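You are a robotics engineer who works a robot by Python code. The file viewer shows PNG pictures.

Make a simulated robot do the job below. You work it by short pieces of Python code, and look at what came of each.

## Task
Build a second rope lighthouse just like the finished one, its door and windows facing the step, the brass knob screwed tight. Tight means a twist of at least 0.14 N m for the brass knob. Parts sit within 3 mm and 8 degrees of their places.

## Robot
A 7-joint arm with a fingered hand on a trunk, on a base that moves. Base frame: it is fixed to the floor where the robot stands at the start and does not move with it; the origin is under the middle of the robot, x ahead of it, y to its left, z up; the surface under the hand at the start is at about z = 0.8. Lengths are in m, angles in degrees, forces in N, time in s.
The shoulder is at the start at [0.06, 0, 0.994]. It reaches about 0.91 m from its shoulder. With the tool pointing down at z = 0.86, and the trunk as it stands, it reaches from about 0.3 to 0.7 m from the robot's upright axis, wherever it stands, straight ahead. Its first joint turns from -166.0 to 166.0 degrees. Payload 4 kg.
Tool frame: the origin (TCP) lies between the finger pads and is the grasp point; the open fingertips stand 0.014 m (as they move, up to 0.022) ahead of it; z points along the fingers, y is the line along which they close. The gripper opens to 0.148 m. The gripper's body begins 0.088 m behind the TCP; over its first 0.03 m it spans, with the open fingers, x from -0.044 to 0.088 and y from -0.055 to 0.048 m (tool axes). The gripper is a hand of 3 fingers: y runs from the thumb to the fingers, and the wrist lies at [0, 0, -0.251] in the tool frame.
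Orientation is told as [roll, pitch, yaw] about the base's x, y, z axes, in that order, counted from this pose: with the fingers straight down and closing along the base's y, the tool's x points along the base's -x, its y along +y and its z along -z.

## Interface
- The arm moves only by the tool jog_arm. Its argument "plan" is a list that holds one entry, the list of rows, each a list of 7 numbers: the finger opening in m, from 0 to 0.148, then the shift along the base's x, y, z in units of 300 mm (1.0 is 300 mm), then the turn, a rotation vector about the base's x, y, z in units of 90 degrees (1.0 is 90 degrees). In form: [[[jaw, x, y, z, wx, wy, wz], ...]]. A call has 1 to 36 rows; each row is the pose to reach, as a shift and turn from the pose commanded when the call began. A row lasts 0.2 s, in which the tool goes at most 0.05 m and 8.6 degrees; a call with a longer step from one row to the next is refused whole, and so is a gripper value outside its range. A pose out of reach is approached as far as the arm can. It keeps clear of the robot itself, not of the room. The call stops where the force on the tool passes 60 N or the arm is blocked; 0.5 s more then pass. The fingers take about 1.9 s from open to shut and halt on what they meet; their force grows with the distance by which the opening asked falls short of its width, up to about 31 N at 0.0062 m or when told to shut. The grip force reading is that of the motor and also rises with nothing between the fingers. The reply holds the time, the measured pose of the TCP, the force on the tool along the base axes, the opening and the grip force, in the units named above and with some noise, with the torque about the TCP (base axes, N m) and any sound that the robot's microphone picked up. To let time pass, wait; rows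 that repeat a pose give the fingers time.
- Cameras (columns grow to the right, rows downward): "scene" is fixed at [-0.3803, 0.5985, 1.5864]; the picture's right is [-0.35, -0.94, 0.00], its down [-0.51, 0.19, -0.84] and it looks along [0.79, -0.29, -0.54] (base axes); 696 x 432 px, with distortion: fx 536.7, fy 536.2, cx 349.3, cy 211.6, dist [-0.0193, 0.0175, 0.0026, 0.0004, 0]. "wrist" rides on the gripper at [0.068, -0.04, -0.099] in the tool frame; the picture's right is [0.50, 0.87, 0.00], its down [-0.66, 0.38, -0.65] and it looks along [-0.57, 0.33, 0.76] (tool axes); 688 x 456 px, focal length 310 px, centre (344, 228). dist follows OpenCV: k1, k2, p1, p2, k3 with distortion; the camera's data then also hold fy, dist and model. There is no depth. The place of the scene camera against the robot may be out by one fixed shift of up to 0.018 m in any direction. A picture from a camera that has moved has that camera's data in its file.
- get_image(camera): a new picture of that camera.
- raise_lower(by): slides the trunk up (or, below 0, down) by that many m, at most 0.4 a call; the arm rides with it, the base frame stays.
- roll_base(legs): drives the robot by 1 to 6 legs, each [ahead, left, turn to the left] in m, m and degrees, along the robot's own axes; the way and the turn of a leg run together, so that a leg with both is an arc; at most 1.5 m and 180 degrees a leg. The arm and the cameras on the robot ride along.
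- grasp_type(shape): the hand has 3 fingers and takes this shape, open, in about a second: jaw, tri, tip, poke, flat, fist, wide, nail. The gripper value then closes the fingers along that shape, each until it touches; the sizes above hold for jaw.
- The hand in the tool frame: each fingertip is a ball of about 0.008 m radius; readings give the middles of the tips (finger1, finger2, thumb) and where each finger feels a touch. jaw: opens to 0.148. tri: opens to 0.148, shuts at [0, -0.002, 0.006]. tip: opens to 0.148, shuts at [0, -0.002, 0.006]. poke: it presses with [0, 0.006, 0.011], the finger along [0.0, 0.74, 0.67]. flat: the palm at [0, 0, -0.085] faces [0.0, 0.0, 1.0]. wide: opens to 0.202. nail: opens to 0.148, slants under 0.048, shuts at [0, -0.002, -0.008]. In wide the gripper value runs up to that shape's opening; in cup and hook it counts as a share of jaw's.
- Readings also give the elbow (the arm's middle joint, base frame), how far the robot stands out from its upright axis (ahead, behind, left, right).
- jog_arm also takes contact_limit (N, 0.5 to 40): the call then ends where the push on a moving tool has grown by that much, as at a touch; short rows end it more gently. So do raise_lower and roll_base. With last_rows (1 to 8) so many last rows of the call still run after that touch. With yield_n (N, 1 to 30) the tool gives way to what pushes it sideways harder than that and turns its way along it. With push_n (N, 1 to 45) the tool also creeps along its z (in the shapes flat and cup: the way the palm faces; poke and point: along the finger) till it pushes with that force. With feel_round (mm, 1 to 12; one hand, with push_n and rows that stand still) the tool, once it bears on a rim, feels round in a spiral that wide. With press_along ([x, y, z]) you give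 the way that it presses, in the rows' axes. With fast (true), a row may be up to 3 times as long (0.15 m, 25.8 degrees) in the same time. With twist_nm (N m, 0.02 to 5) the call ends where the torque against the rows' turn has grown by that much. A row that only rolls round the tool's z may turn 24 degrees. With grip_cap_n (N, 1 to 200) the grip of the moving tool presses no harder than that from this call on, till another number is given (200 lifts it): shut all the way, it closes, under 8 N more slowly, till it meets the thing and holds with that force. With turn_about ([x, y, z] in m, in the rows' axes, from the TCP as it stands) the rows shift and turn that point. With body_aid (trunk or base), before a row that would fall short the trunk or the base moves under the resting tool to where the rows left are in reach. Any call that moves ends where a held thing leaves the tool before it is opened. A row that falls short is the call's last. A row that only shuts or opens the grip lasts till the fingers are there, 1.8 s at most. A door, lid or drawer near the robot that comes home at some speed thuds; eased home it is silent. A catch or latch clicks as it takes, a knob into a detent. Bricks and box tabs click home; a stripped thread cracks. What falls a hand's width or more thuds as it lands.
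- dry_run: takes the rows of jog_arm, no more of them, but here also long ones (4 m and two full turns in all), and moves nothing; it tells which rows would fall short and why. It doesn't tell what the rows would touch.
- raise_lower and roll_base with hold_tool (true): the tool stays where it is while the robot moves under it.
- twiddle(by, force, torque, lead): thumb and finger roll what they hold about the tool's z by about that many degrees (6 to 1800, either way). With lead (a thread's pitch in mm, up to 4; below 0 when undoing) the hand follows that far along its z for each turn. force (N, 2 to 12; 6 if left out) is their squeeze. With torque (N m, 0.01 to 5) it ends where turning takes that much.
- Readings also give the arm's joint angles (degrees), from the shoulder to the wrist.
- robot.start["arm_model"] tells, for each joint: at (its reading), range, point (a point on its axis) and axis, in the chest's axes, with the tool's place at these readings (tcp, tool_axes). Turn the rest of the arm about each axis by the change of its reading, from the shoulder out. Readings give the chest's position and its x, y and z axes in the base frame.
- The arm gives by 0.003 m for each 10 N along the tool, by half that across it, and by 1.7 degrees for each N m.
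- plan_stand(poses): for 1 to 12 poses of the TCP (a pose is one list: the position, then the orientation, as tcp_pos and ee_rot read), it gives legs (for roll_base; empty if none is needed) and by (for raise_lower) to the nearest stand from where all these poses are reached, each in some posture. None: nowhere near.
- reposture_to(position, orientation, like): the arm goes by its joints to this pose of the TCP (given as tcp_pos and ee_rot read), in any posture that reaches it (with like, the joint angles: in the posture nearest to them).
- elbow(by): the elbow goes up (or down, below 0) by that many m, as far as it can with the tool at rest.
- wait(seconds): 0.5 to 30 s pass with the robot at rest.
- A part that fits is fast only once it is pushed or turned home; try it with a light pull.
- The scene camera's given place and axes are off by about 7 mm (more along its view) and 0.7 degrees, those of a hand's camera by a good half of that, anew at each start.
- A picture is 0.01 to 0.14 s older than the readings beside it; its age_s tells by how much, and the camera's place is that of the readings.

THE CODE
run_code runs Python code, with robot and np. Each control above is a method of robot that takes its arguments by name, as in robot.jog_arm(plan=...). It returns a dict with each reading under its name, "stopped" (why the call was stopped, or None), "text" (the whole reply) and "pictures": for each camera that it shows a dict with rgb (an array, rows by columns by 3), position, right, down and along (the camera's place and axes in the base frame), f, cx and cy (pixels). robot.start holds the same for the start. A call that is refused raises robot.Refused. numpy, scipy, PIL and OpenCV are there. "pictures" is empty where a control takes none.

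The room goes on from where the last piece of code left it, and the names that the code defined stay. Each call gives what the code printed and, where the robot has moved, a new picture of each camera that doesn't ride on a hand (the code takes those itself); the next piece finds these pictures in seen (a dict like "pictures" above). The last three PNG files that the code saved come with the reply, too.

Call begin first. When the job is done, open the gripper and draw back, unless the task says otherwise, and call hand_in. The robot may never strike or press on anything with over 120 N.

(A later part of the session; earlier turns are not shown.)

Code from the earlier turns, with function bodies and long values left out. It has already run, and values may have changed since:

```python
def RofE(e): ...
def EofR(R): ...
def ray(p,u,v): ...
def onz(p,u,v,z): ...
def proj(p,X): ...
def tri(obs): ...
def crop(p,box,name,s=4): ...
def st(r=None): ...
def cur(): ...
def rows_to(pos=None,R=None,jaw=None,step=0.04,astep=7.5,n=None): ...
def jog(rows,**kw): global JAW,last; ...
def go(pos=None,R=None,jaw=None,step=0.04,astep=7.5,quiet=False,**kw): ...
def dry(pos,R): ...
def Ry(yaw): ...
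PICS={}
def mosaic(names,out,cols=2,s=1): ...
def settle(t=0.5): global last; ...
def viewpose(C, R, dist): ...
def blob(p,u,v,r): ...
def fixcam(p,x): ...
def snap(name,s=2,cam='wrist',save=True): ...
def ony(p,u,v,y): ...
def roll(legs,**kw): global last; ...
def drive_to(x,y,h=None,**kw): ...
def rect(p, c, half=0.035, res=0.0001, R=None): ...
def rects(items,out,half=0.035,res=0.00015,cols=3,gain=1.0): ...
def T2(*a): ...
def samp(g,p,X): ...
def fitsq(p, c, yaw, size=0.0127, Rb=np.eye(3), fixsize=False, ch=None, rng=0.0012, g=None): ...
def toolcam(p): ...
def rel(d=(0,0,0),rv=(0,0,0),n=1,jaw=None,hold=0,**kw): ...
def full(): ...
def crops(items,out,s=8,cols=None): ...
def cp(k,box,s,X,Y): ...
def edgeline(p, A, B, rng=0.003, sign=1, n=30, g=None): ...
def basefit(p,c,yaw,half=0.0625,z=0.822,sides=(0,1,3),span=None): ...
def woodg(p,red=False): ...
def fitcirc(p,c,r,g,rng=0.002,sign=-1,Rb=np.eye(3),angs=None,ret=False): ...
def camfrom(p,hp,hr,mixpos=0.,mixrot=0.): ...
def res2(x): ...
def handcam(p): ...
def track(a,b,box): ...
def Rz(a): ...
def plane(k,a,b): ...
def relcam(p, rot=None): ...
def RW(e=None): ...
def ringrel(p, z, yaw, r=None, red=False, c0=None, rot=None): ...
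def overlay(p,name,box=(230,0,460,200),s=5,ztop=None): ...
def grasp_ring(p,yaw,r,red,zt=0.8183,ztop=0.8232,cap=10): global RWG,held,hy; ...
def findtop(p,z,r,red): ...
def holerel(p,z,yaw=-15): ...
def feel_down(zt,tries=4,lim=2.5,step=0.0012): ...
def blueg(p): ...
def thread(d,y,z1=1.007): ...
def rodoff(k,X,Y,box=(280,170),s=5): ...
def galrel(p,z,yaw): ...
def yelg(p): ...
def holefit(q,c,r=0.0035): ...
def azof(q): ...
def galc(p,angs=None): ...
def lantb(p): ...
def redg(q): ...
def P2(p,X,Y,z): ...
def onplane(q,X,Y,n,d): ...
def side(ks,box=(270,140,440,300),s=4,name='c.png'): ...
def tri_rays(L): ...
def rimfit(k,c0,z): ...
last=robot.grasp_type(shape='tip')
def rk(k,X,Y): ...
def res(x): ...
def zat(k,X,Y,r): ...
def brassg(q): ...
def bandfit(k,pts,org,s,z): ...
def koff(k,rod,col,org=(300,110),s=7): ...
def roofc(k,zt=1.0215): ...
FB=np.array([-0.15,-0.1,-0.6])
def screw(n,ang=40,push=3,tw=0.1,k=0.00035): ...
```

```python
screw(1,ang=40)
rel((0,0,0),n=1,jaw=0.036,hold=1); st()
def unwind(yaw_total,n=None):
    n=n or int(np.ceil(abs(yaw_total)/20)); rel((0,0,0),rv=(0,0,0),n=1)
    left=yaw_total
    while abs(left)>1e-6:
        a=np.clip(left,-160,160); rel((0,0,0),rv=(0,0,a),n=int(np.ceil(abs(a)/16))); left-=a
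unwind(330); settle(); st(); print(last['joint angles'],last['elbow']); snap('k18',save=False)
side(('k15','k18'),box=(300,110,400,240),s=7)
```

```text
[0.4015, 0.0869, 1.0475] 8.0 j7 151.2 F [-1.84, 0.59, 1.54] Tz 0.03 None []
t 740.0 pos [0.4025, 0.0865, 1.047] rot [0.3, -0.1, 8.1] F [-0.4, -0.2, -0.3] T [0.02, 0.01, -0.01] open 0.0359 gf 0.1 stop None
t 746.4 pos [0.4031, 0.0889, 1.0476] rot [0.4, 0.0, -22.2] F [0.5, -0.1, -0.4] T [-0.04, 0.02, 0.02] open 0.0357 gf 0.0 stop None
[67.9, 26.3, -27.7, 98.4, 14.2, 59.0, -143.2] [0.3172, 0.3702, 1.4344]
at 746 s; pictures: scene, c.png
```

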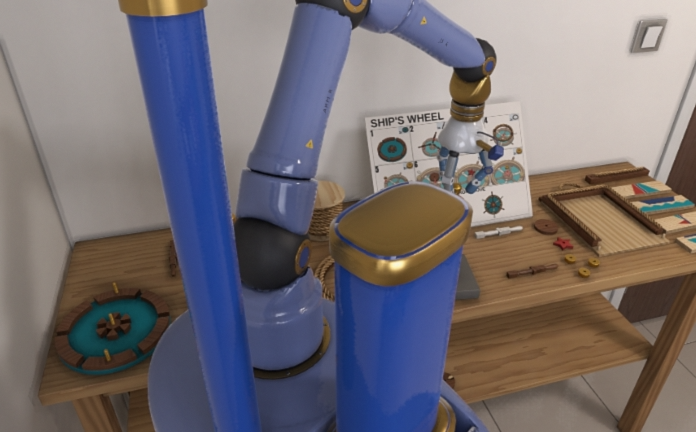

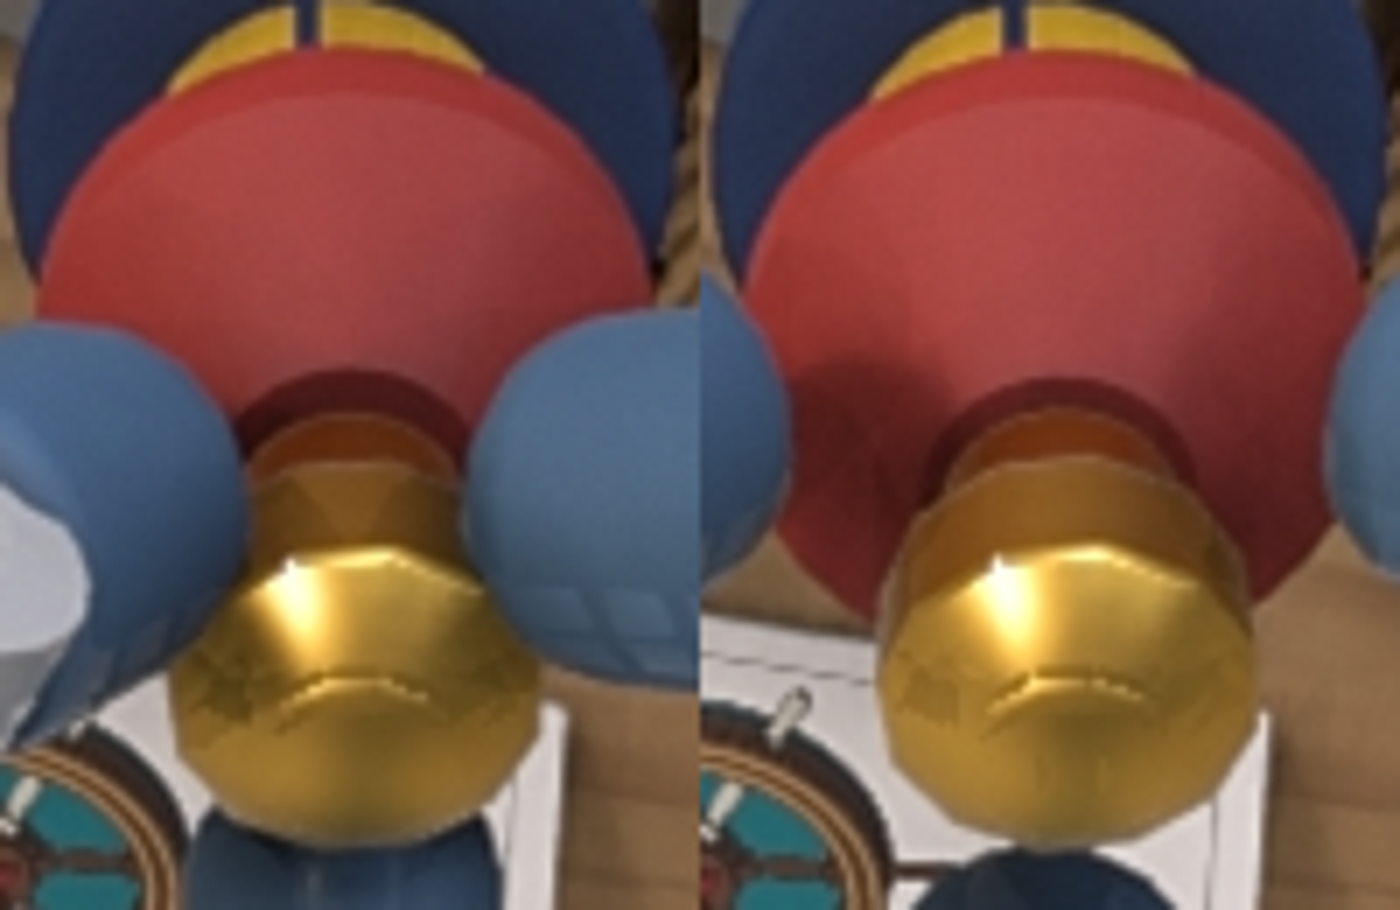

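```python
rel((0,0.0002,-0.0005),n=1,hold=1)
rel((0,0,0),n=1,jaw=0.0,hold=5,grip_cap_n=10); settle(); st(); print(last['mean force'],last.get('touch'))
screw(8,ang=30,push=3,tw=0.1,k=0.0004); p=snap('k19')
```

```text
t 749.9 pos [0.4031, 0.0874, 1.0454] rot [0.4, 0.0, -22.2] F [-0.1, 0.1, 0.1] T [0.0, 0.0, -0.04] open 0.0186 gf 10.2 stop None
[-0.38, 0.5, -0.09] [[0.0102, 0.0067, 0.0059], [-0.0095, 0.0046, 0.0068], [0.0011, -0.0109, 0.0053]]
[0.4029, 0.0872, 1.0449] -52.3 j7 -115.9 F [0.12, -0.16, 2.97] Tz 0.02 None []
[0.4023, 0.088, 1.0454] -82.1 j7 -88.7 F [-0.77, -0.69, 2.75] Tz 0.03 None []
[0.402, 0.0882, 1.0453] -112.3 j7 -61.5 F [-0.52, -0.12, 3.37] Tz 0.03 None []
[0.4019, 0.0882, 1.0452] -142.2 j7 -34.8 F [-0.62, 0.97, 3.21] Tz 0.02 None []
[0.4019, 0.0886, 1.0455] -172.1 j7 -8.3 F [-2.14, 0.98, 3.12] Tz -0.01 None []
[0.402, 0.0891, 1.0454] 157.9 j7 18.3 F [0.11, 0.42, 3.03] Tz -0.01 None []
[0.4018, 0.0884, 1.045] 127.8 j7 44.9 F [1.6, -0.3, 3.22] Tz 0.03 None []
[0.4022, 0.0885, 1.0449] 98.0 j7 71.5 F [-0.08, -0.07, 3.28] Tz 0.05 None []
at 761 s; pictures: scene, k19.png
```

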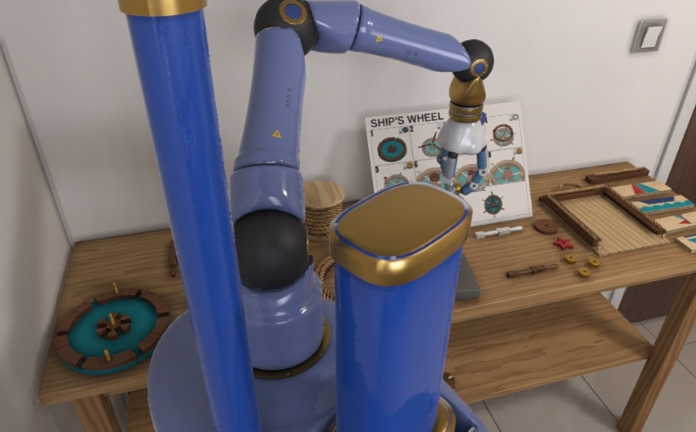

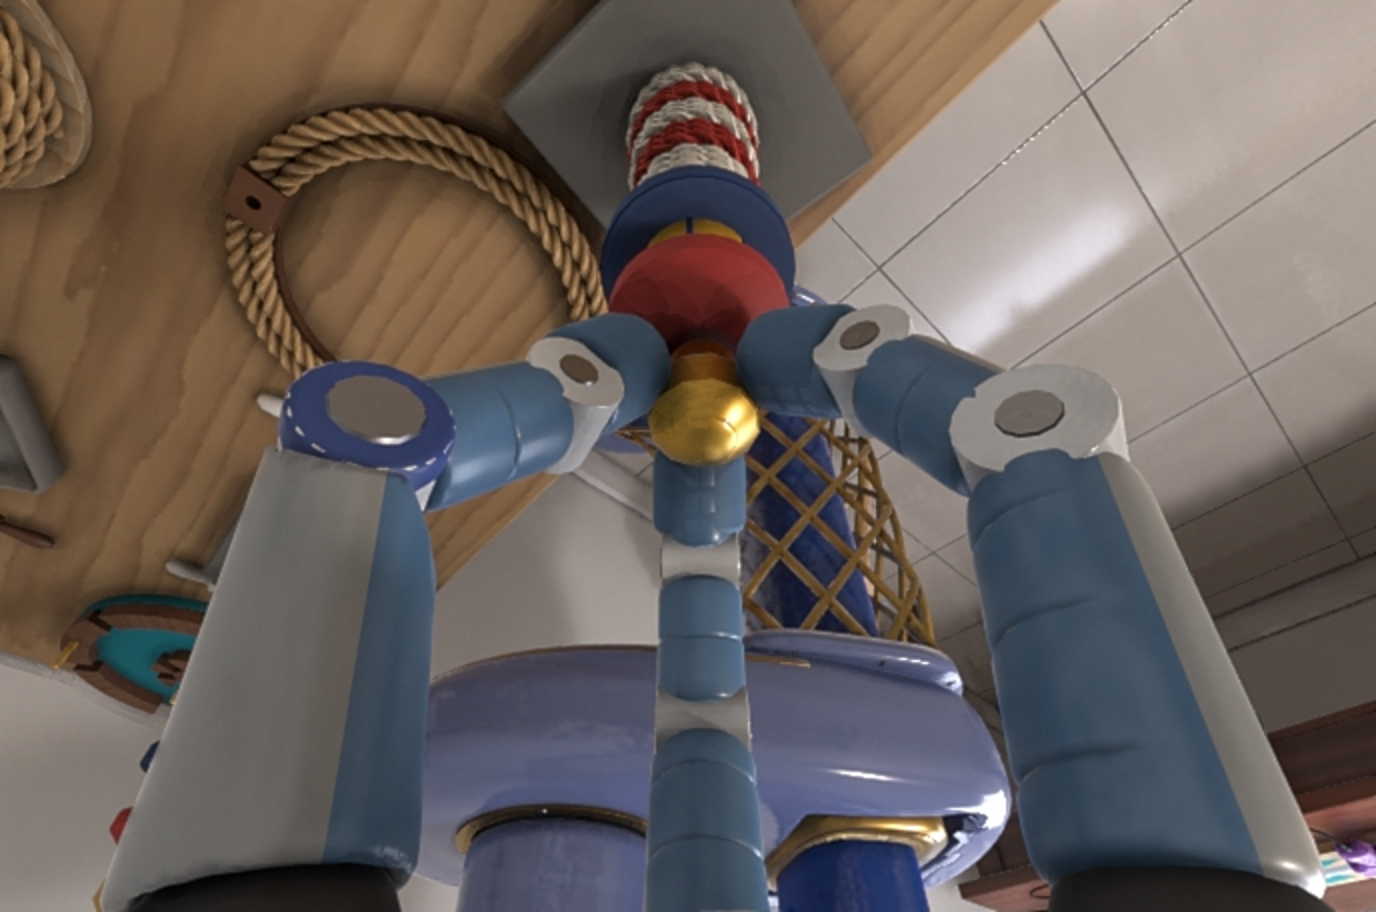

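```python
screw(3,ang=30,push=3,tw=0.1,k=0.0004)
if not last['stopped']:
    rel((0,0,0),n=1,jaw=0.036,hold=1); unwind(330); settle(); st(); print(last['joint angles']); snap('k20',save=False)
    side(('k18','k20'),box=(300,110,400,240),s=7)
```

```text
[0.4034, 0.0892, 1.0449] 68.0 j7 98.6 F [-0.12, 0.05, 2.73] Tz 0.03 None []
[0.4035, 0.0889, 1.0448] 38.1 j7 125.9 F [0.72, 0.29, 3.16] Tz 0.01 None []
[0.4031, 0.0878, 1.0446] 7.9 j7 153.9 F [1.79, -1.34, 2.91] Tz 0.02 None []
t 773.0 pos [0.4032, 0.089, 1.0421] rot [0.4, 0.0, -22.1] F [-0.3, -0.6, -0.5] T [0.0, -0.02, 0.07] open 0.0363 gf 0.2 stop None
[73.8, 25.3, -19.6, 99.0, 9.9, 57.7, -139.8]
at 773 s; pictures: scene, c.png
```

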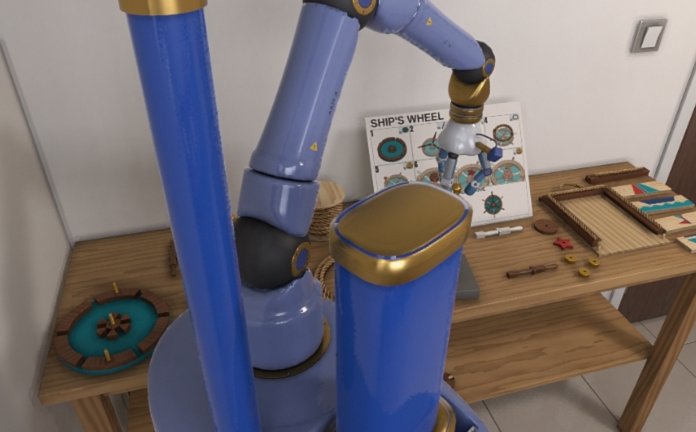

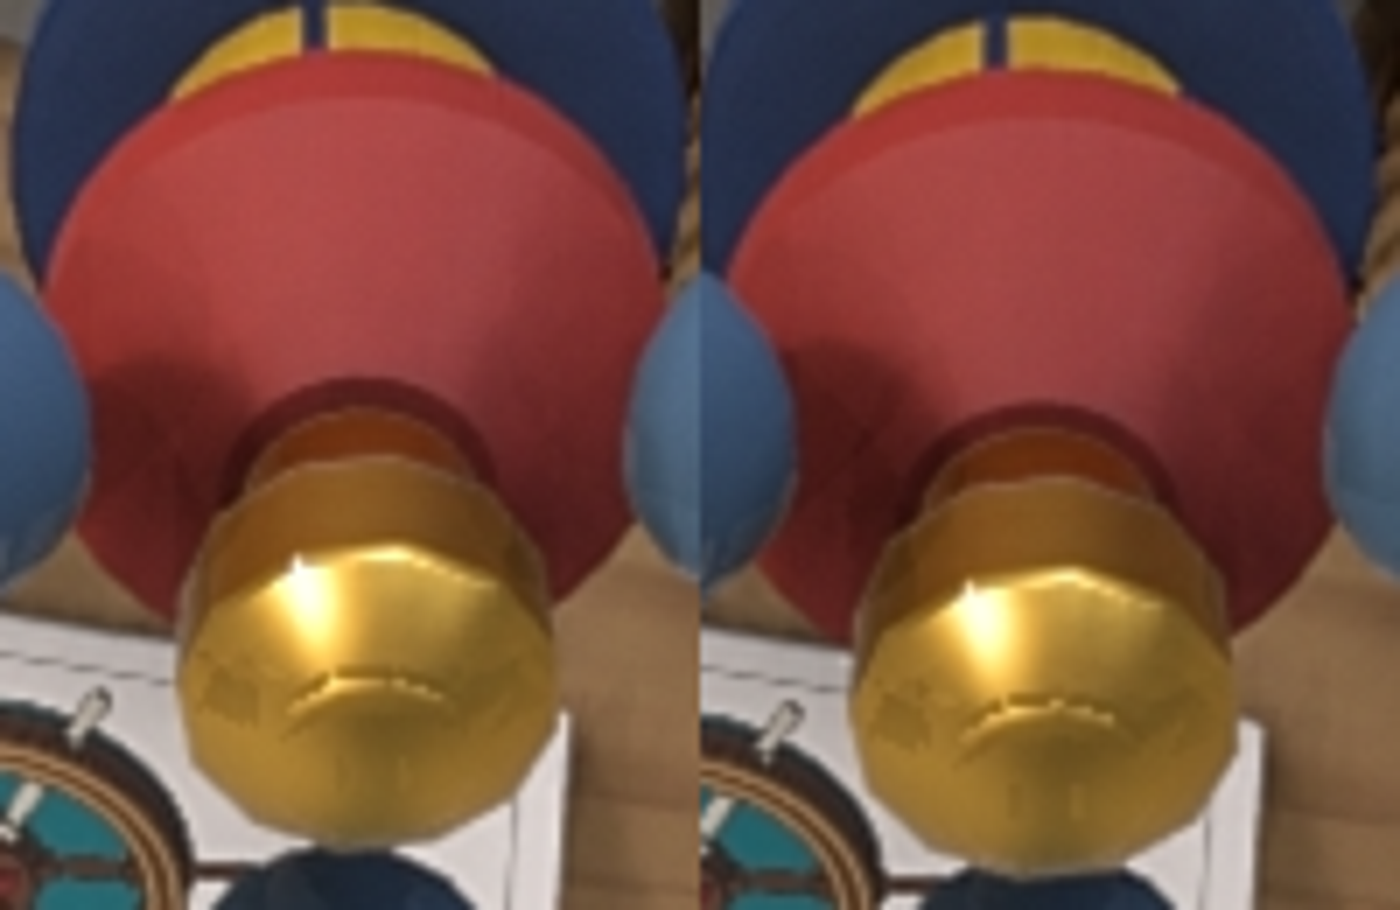

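```python
rel((-0.0003,-0.0008,0.0027),n=1,hold=2); settle(); st(); snap('k21',save=False)
rel((0,0,0),n=1,jaw=0.0,hold=5,grip_cap_n=12); settle(); st(); print(last['mean force'],last.get('touch')); snap('k22',save=False)
side(('k21','k22'),box=(300,110,400,240),s=7)
screw(10,ang=30,push=3,tw=0.1,k=0.0004); p=snap('k23')
```

```text
t 774.1 pos [0.4022, 0.0884, 1.047] rot [0.4, 0.0, -22.1] F [0.7, 0.0, 1.1] T [-0.01, 0.0, 0.04] open 0.0363 gf 0.0 stop None
t 776.8 pos [0.4025, 0.0883, 1.0467] rot [0.4, 0.0, -22.1] F [0.1, 0.2, 0.2] T [0.01, -0.01, 0.02] open 0.0176 gf 8.2 stop None
[1.17, -0.17, -0.12] [[0.0105, 0.0065, 0.0051], [-0.0084, 0.0063, 0.0058], [0.0003, -0.0105, 0.0058]]
[0.403, 0.0883, 1.0449] -51.8 j7 -112.5 F [-0.86, -2.29, 2.63] Tz 0.0 None []
[0.4025, 0.0879, 1.0447] -82.1 j7 -84.9 F [0.29, -0.22, 3.38] Tz 0.02 None []
[0.4031, 0.0892, 1.0435] -112.1 j7 -57.6 F [-0.96, 1.27, 3.25] Tz 0.01 None []
[0.4028, 0.0896, 1.0435] -142.1 j7 -30.7 F [0.4, -0.18, 3.2] Tz 0.03 None []
[0.4022, 0.0889, 1.0447] -172.2 j7 -3.8 F [-1.02, 0.72, 3.2] Tz 0.03 None []
[0.4023, 0.0893, 1.0448] 158.0 j7 22.6 F [0.65, -0.16, 3.48] Tz 0.02 None []
[0.4024, 0.0898, 1.0456] 127.7 j7 48.9 F [0.05, 0.14, 2.81] Tz 0.02 None []
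[0.4027, 0.0897, 1.0454] 98.0 j7 75.2 F [0.21, -0.24, 3.67] Tz 0.01 None []
[0.4029, 0.0895, 1.0453] 67.9 j7 101.8 F [0.72, -0.05, 3.21] Tz 0.02 None []
[0.4028, 0.0871, 1.0434] 38.2 j7 128.5 F [0.08, -0.07, 2.61] Tz 0.05 None []
at 792 s; pictures: scene, c.png, k23.png
```

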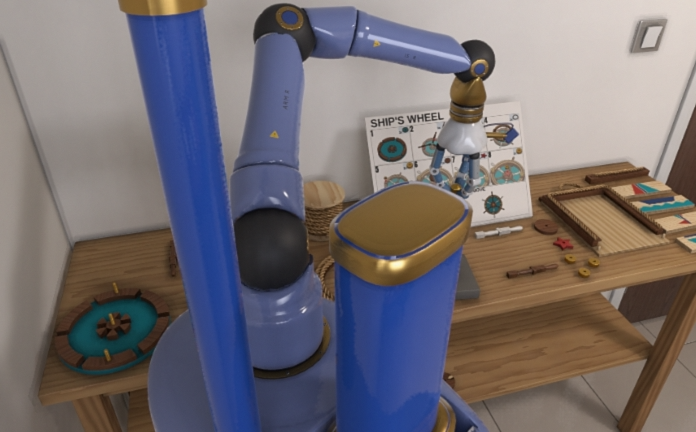

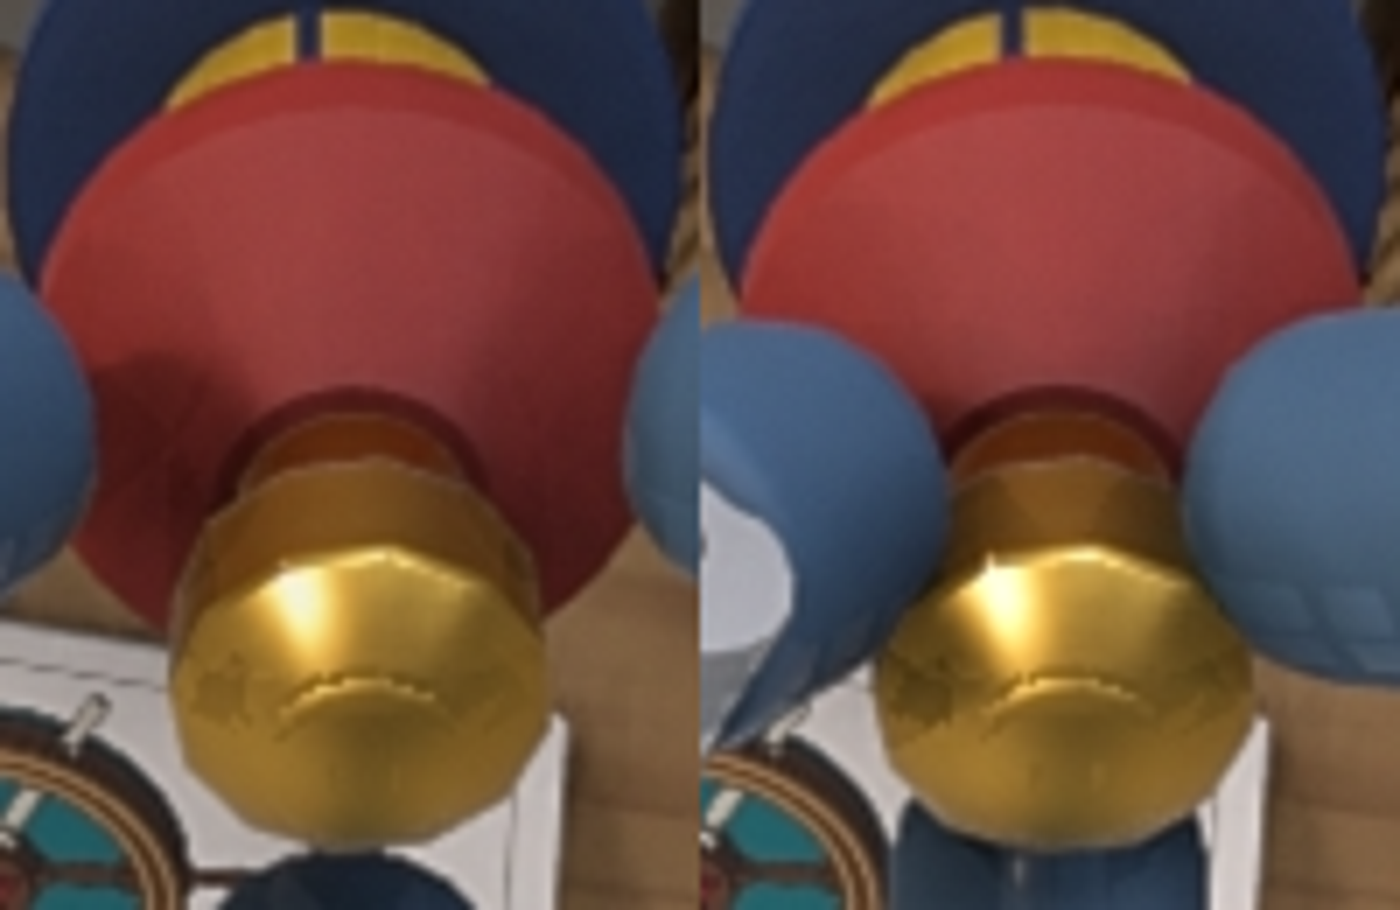

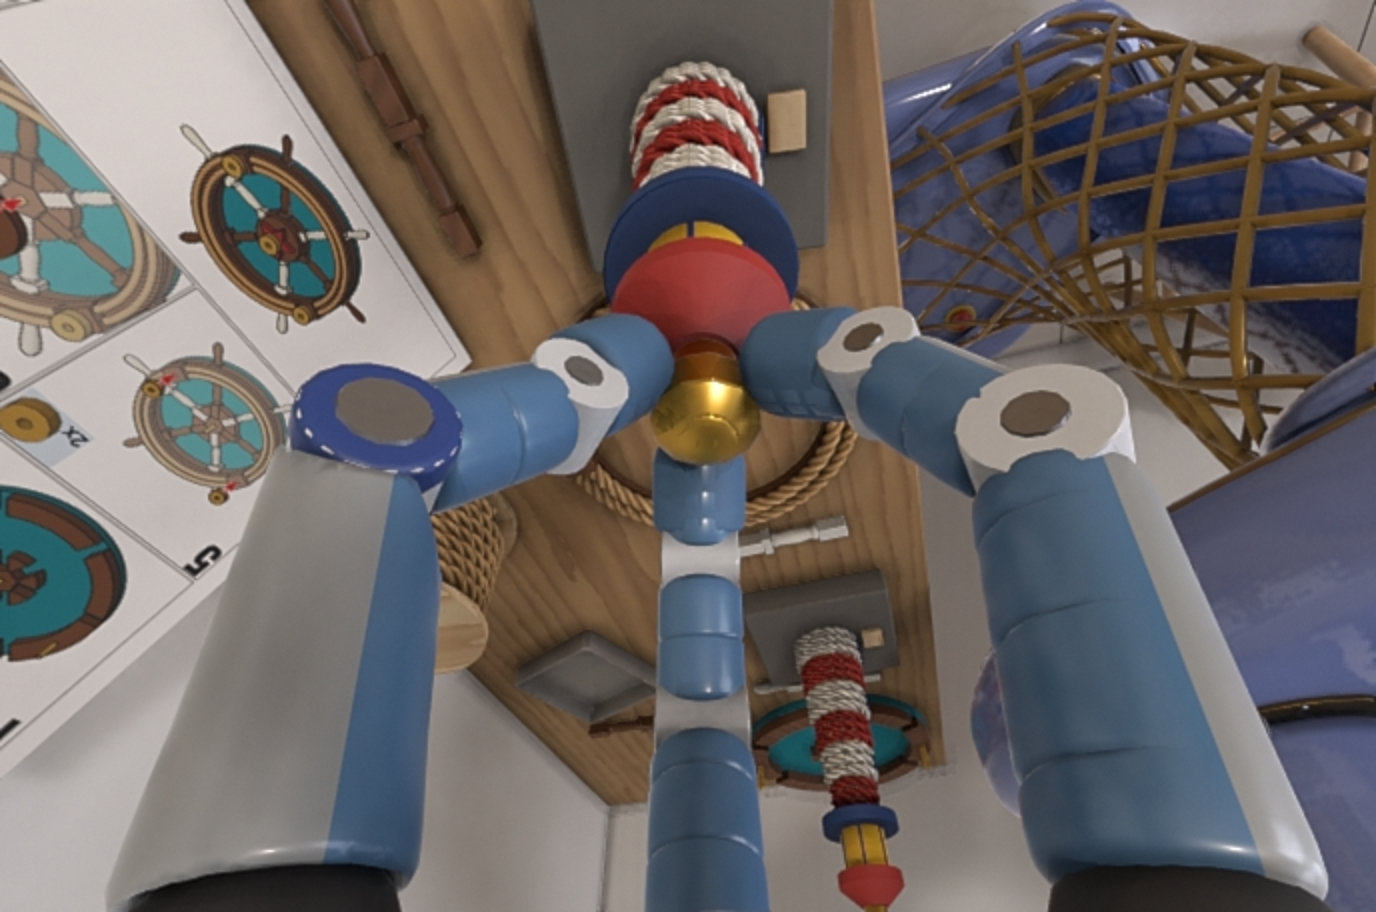

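```python
def screw(n,ang=30,push=3,tw=0.1,k=0.0004):
    for i in range(n):
        F=np.array(last['mean force'])-FB if 'mean force' in last else np.zeros(3); d=np.clip(k*F[:2],-0.0008,0.0008)
        rel((d[0],d[1],0),rv=(0,0,-ang),n=4,hold=2,push_n=push,twist_nm=tw)
        print(last['tcp_pos'],last['ee_rot'][2],'j7',last['joint angles'][6],'F',last.get('mean force'),'Tz',last['wrist_torque'][2],last['stopped'])
        if last['stopped'] or last['wrist_torque'][2]>0.085: return True
    return False
rel((0,0,0),n=1,jaw=0.036,hold=1); unwind(294)
go((0.4025,0.0883,1.0452),Ry(-28)); settle(); st(); print(last['joint angles']); snap('k24',save=False)
side(('k21','k24'),box=(300,110,400,240),s=7)
```

```text
t 798.4 pos [0.4035, 0.0881, 1.0439] rot [0.0, -0.1, -28.2] F [0.7, 0.6, 0.3] T [-0.03, -0.01, 0.05] open 0.0366 gf 0.0 stop None
t 798.9 pos [0.4035, 0.0881, 1.0437] rot [-0.1, -0.2, -28.4] F [0.1, 0.1, 0.3] T [-0.01, -0.02, -0.03] open 0.0366 gf 0.1 stop None
[76.7, 24.6, -15.6, 99.1, 7.7, 57.3, -131.6]
at 799 s; pictures: scene, c.png
```

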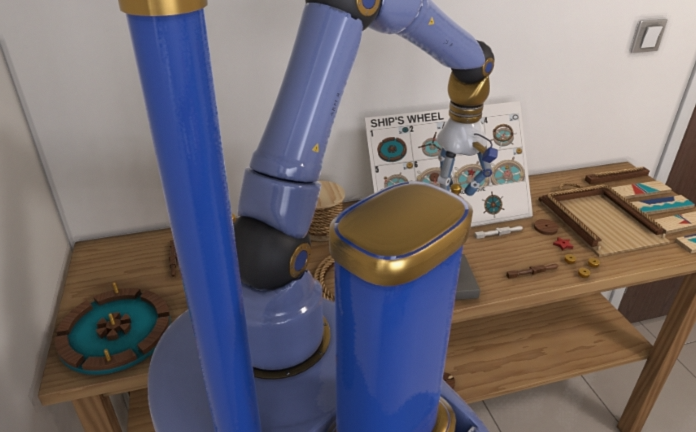

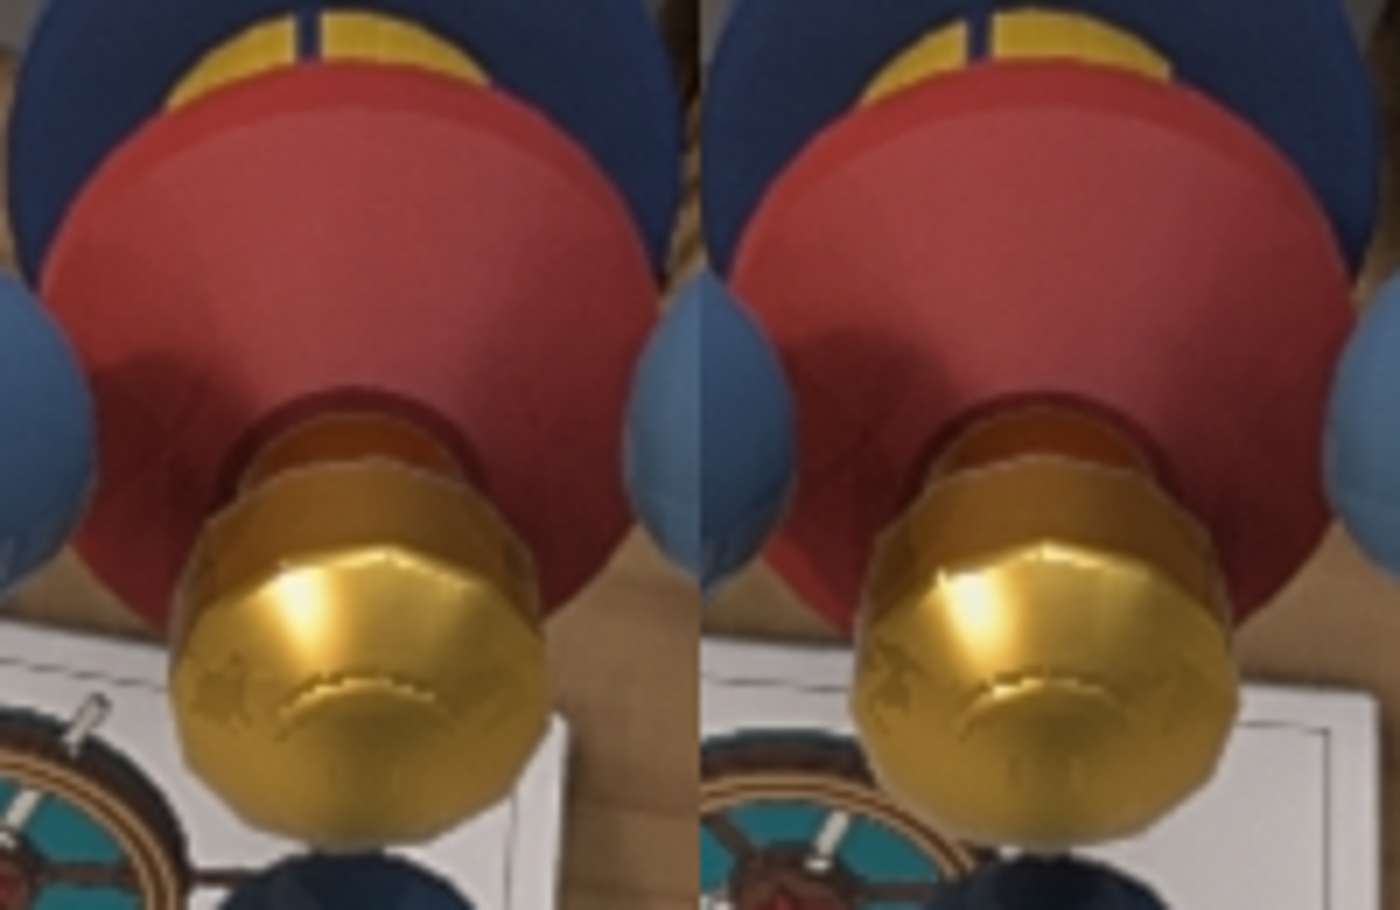

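```python
rel((-0.0002,-0.0006,0),rv=(0,0,15),n=2,hold=1); settle(); snap('k25',save=False)
rel((0,0,0),n=1,jaw=0.0,hold=5,grip_cap_n=12); settle(); st(); print(last['mean force'],last.get('touch')); snap('k26',save=False)
side(('k25','k26'),box=(300,110,400,240),s=7)
print(screw(11)); p=snap('k27')
```

```text
t 802.6 pos [0.4033, 0.0867, 1.0426] rot [0.0, 0.0, -13.5] F [-0.5, 0.6, -0.5] T [-0.03, 0.01, -0.04] open 0.0184 gf 8.1 stop None
[-0.01, 0.37, 0.26] [[0.0096, 0.0055, 0.0067], [-0.0095, 0.0051, 0.0053], [-0.0004, -0.0107, 0.006]]
[0.4033, 0.0866, 1.0421] -43.5 j7 -117.9 F [-0.53, -1.17, 3.46] Tz -0.02 None
[0.4026, 0.0875, 1.0435] -73.6 j7 -90.5 F [0.55, 0.0, 2.76] Tz 0.03 None
[0.4024, 0.0878, 1.0434] -103.8 j7 -62.9 F [-0.41, -0.39, 3.59] Tz 0.01 None
[0.4023, 0.0879, 1.0433] -133.7 j7 -35.7 F [-0.05, 0.5, 3.15] Tz 0.02 None
[0.4024, 0.0892, 1.0413] -163.6 j7 -8.8 F [-0.97, 0.42, 3.3] Tz 0.04 None
[0.4023, 0.0895, 1.0412] 166.5 j7 17.5 F [0.35, 0.43, 2.1] Tz -0.02 None
[0.4025, 0.0897, 1.0409] 136.5 j7 43.9 F [0.24, -0.06, 2.9] Tz 0.02 None
[0.4028, 0.0896, 1.0408] 106.5 j7 70.2 F [0.56, -0.44, 3.08] Tz 0.04 None
[0.4032, 0.0883, 1.0414] 76.5 j7 96.5 F [-0.43, -0.42, 3.04] Tz 0.01 None
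[0.4032, 0.0879, 1.0413] 46.5 j7 123.1 F [-0.01, 0.05, 2.95] Tz 0.08 None
[0.4031, 0.0881, 1.0413] 16.4 j7 149.9 F [-0.99, -1.31, 2.34] Tz 0.04 None
False
at 819 s; pictures: scene, c.png, k27.png
```

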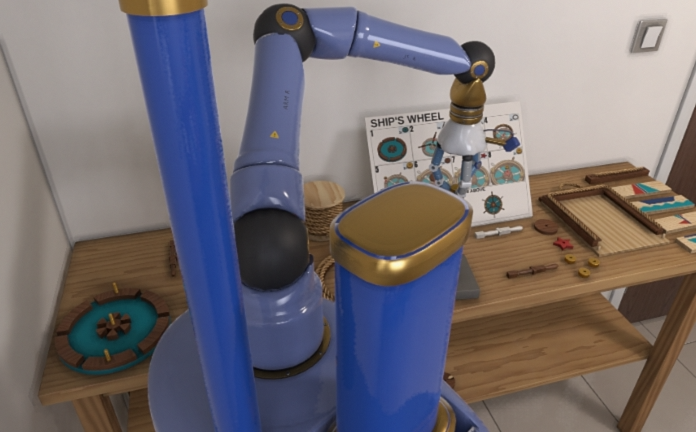

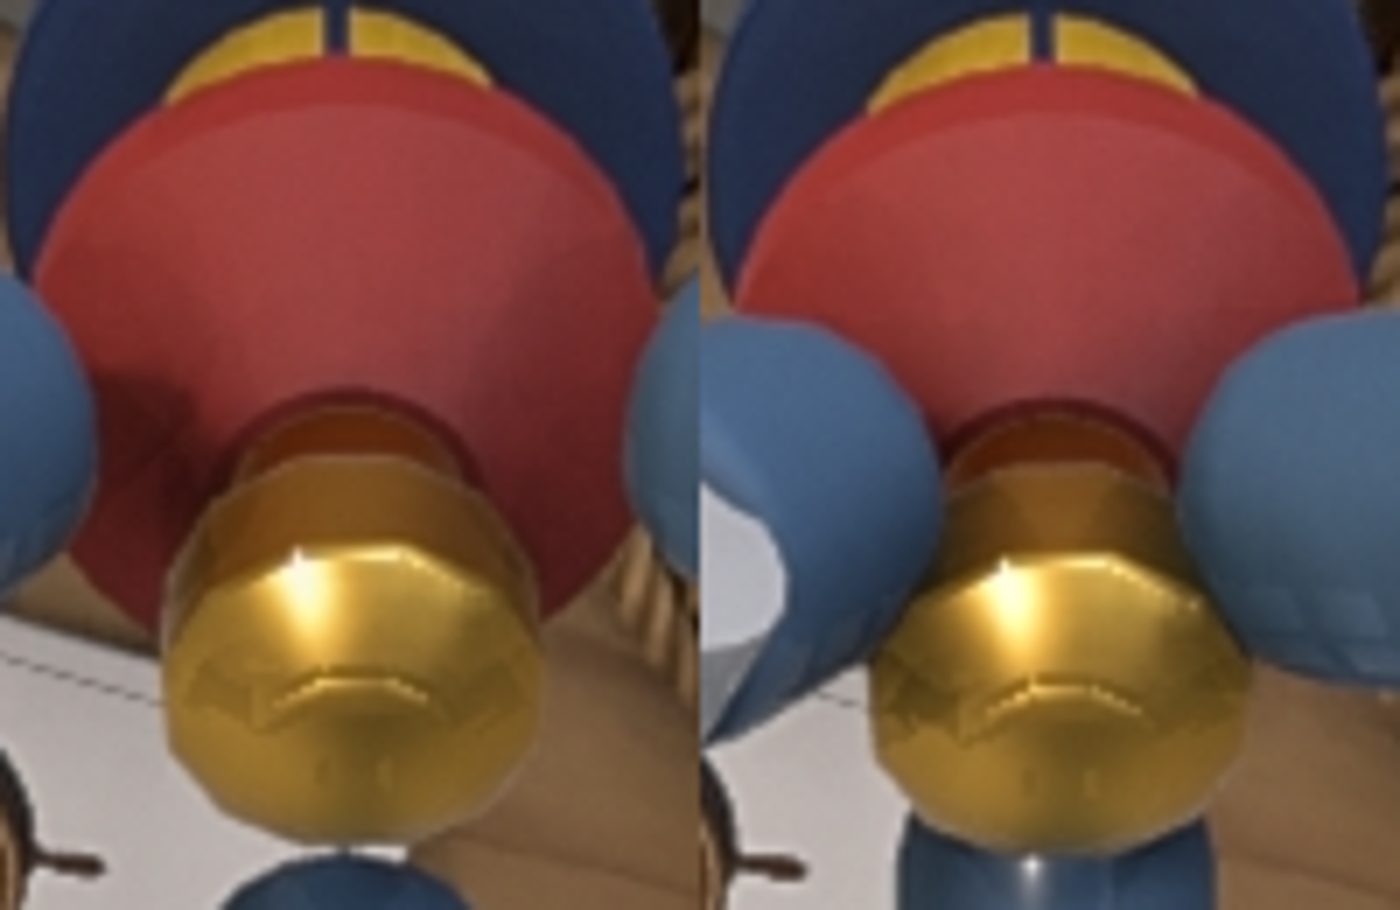

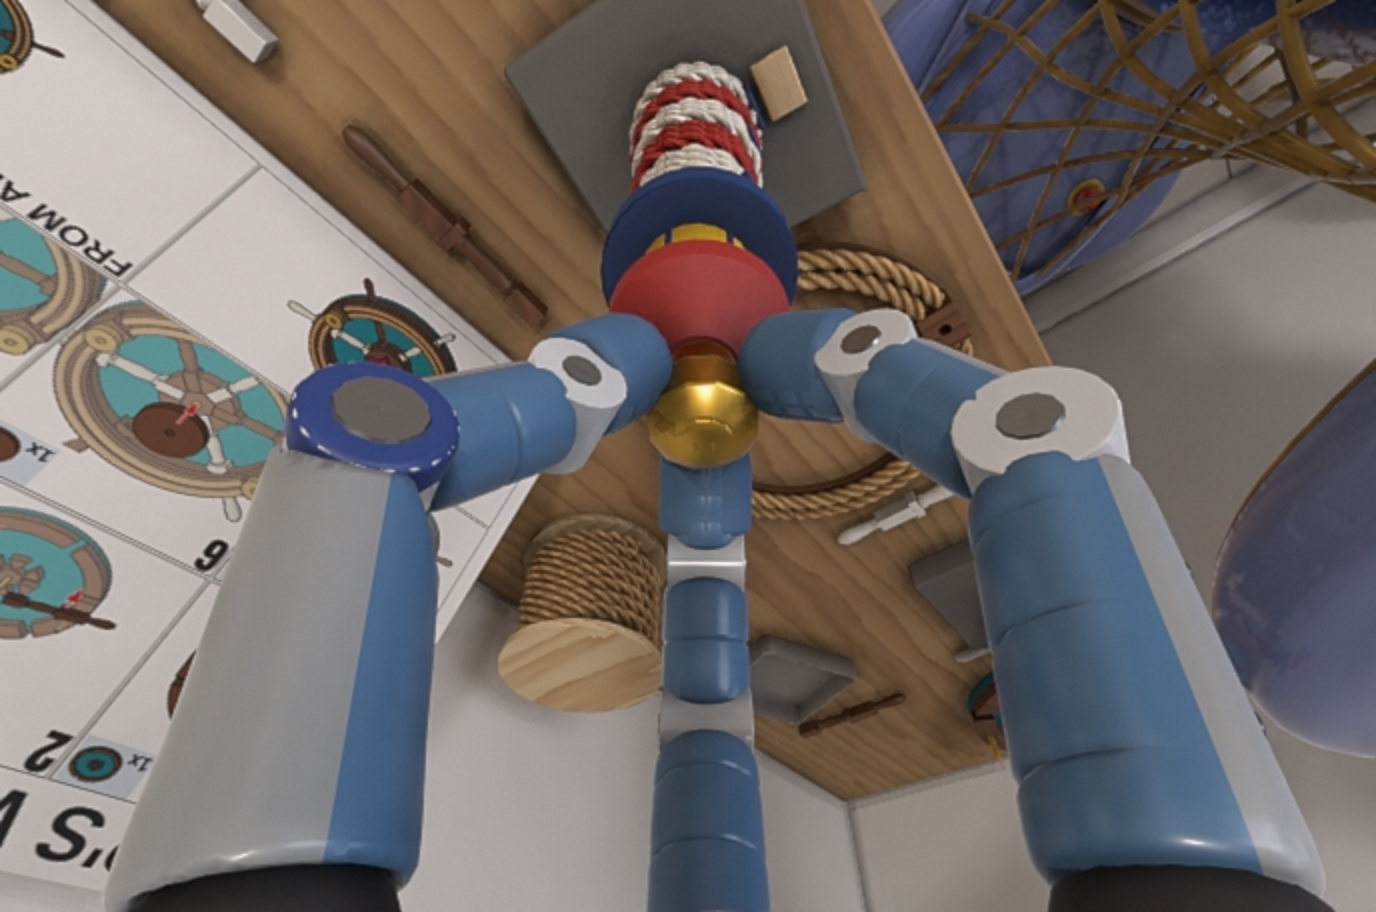

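```python
def tq(n=8):
    a=[]
    for i in range(n): settle(); a.append(last['wrist_torque'])
    a=np.array(a); print('T mean',np.round(a.mean(0),3),'sd',np.round(a.std(0),3),'F',last['mean force'],'gf',last['grasp_force'],'yaw',last['ee_rot'][2]); return a.mean(0)
tq()
rel((0,0,0),n=1,jaw=0.036,hold=1); tq()
unwind(330)
go((0.4028,0.0875,1.0432),Ry(-13.5)); settle(); st(); print(last['joint angles']); snap('k28',save=False)
side(('k25','k28'),box=(300,110,400,240),s=7)
```

```text
T mean [-0.02   0.025  0.025] sd [0.013 0.017 0.023] F [-1.04, -1.9, 1.29] gf 12.0 yaw 16.6
T mean [-0.001 -0.005 -0.005] sd [0.017 0.013 0.02 ] F [0.31, -0.12, -0.02] gf 0.1 yaw 16.6
t 835.1 pos [0.4026, 0.0868, 1.0426] rot [0.3, 0.0, -13.5] F [0.6, -0.1, 0.7] T [-0.01, -0.02, 0.01] open 0.0363 gf 0.0 stop None
t 835.6 pos [0.4027, 0.0869, 1.0426] rot [0.3, 0.0, -13.5] F [0.1, 0.2, 0.8] T [0.0, 0.02, 0.01] open 0.0363 gf 0.1 stop None
[83.1, 24.6, -7.8, 98.6, 4.0, 57.3, -143.8]
at 836 s; pictures: scene, c.png
```

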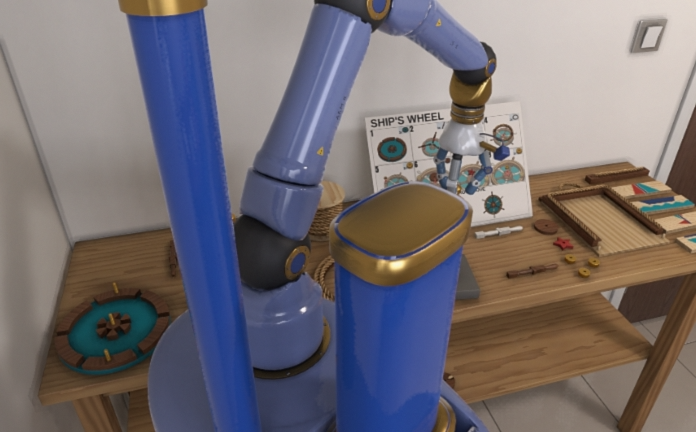

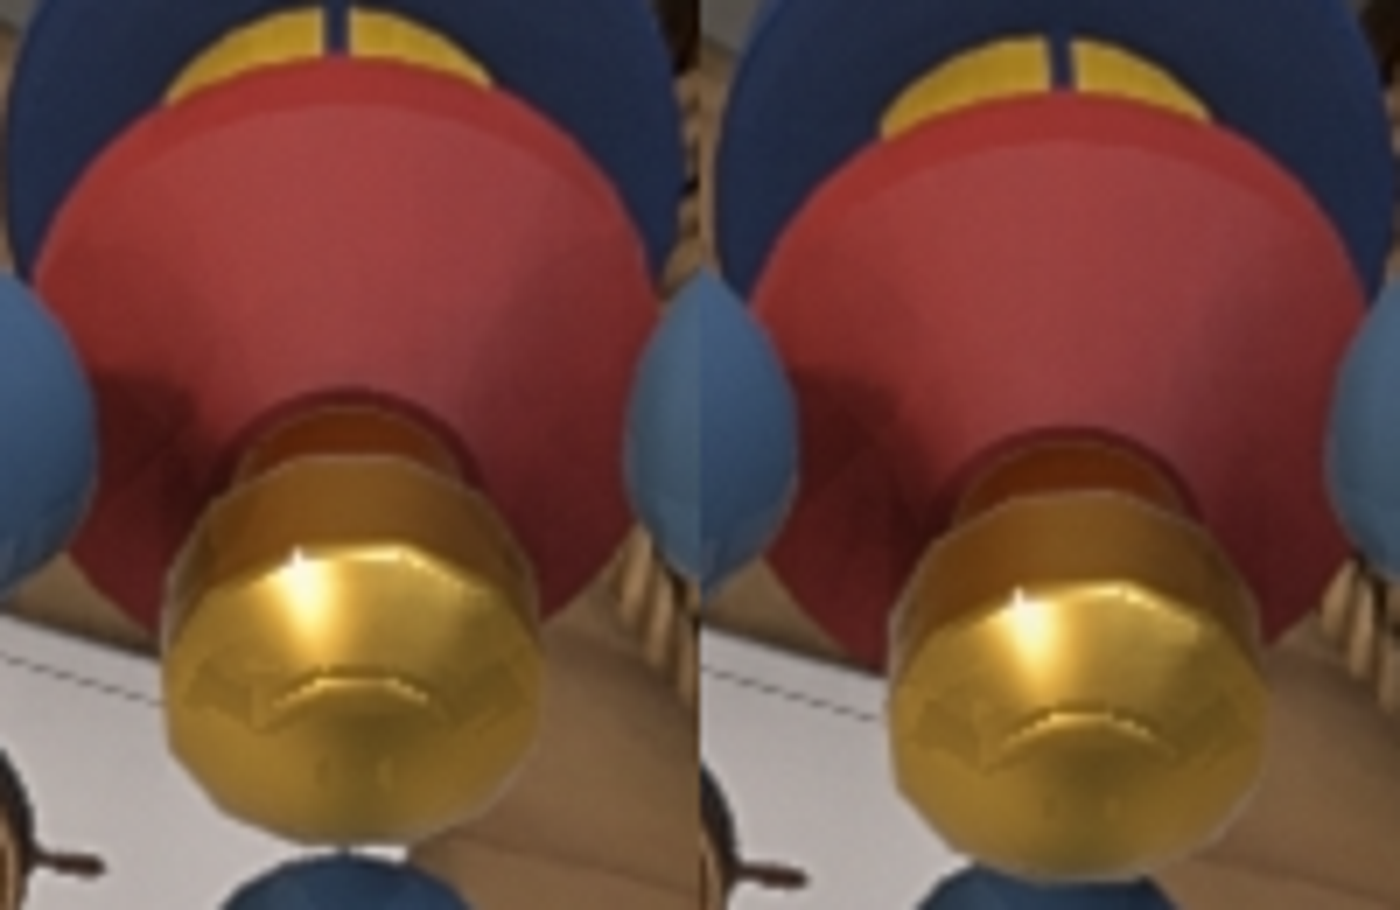

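```python
rel((0.0014,0.0011,0),n=1,hold=2); settle(); st(); snap('k29',save=False)
rel((0,0,0),n=1,jaw=0.0,hold=5,grip_cap_n=12); settle(); st(); print(last['mean force'],last.get('touch')); snap('k30',save=False)
side(('k29','k30'),box=(300,110,400,240),s=7)
if np.linalg.norm(np.array(last['mean force'][:2]))<2.5:
    print(screw(11)); p=snap('k31')
```

```text
t 836.8 pos [0.4031, 0.089, 1.0428] rot [0.3, 0.0, -13.5] F [0.0, 1.1, -0.2] T [0.01, 0.02, 0.03] open 0.0363 gf 0.0 stop None
t 839.3 pos [0.4029, 0.0888, 1.0425] rot [0.3, 0.0, -13.5] F [-1.3, -0.8, 0.3] T [0.01, 0.02, -0.06] open 0.018 gf 7.9 stop None
[-0.74, -0.95, -0.25] [[0.0096, 0.0056, 0.0062], [-0.0087, 0.0047, 0.0051], [-0.0002, -0.0103, 0.0059]]
[0.4036, 0.0878, 1.0429] -43.4 j7 -115.7 F [0.44, -0.3, 2.85] Tz 0.03 None
[0.4023, 0.0868, 1.0414] -73.5 j7 -88.3 F [-1.61, -0.54, 2.99] Tz 0.07 None
[0.4019, 0.0867, 1.0411] -103.6 j7 -60.7 F [-1.83, 0.5, 2.99] Tz 0.07 None
[0.4018, 0.09, 1.0414] -133.4 j7 -33.8 F [-2.63, -1.4, 2.76] Tz 0.17 None
True
at 845 s; pictures: scene, c.png, k31.png
```

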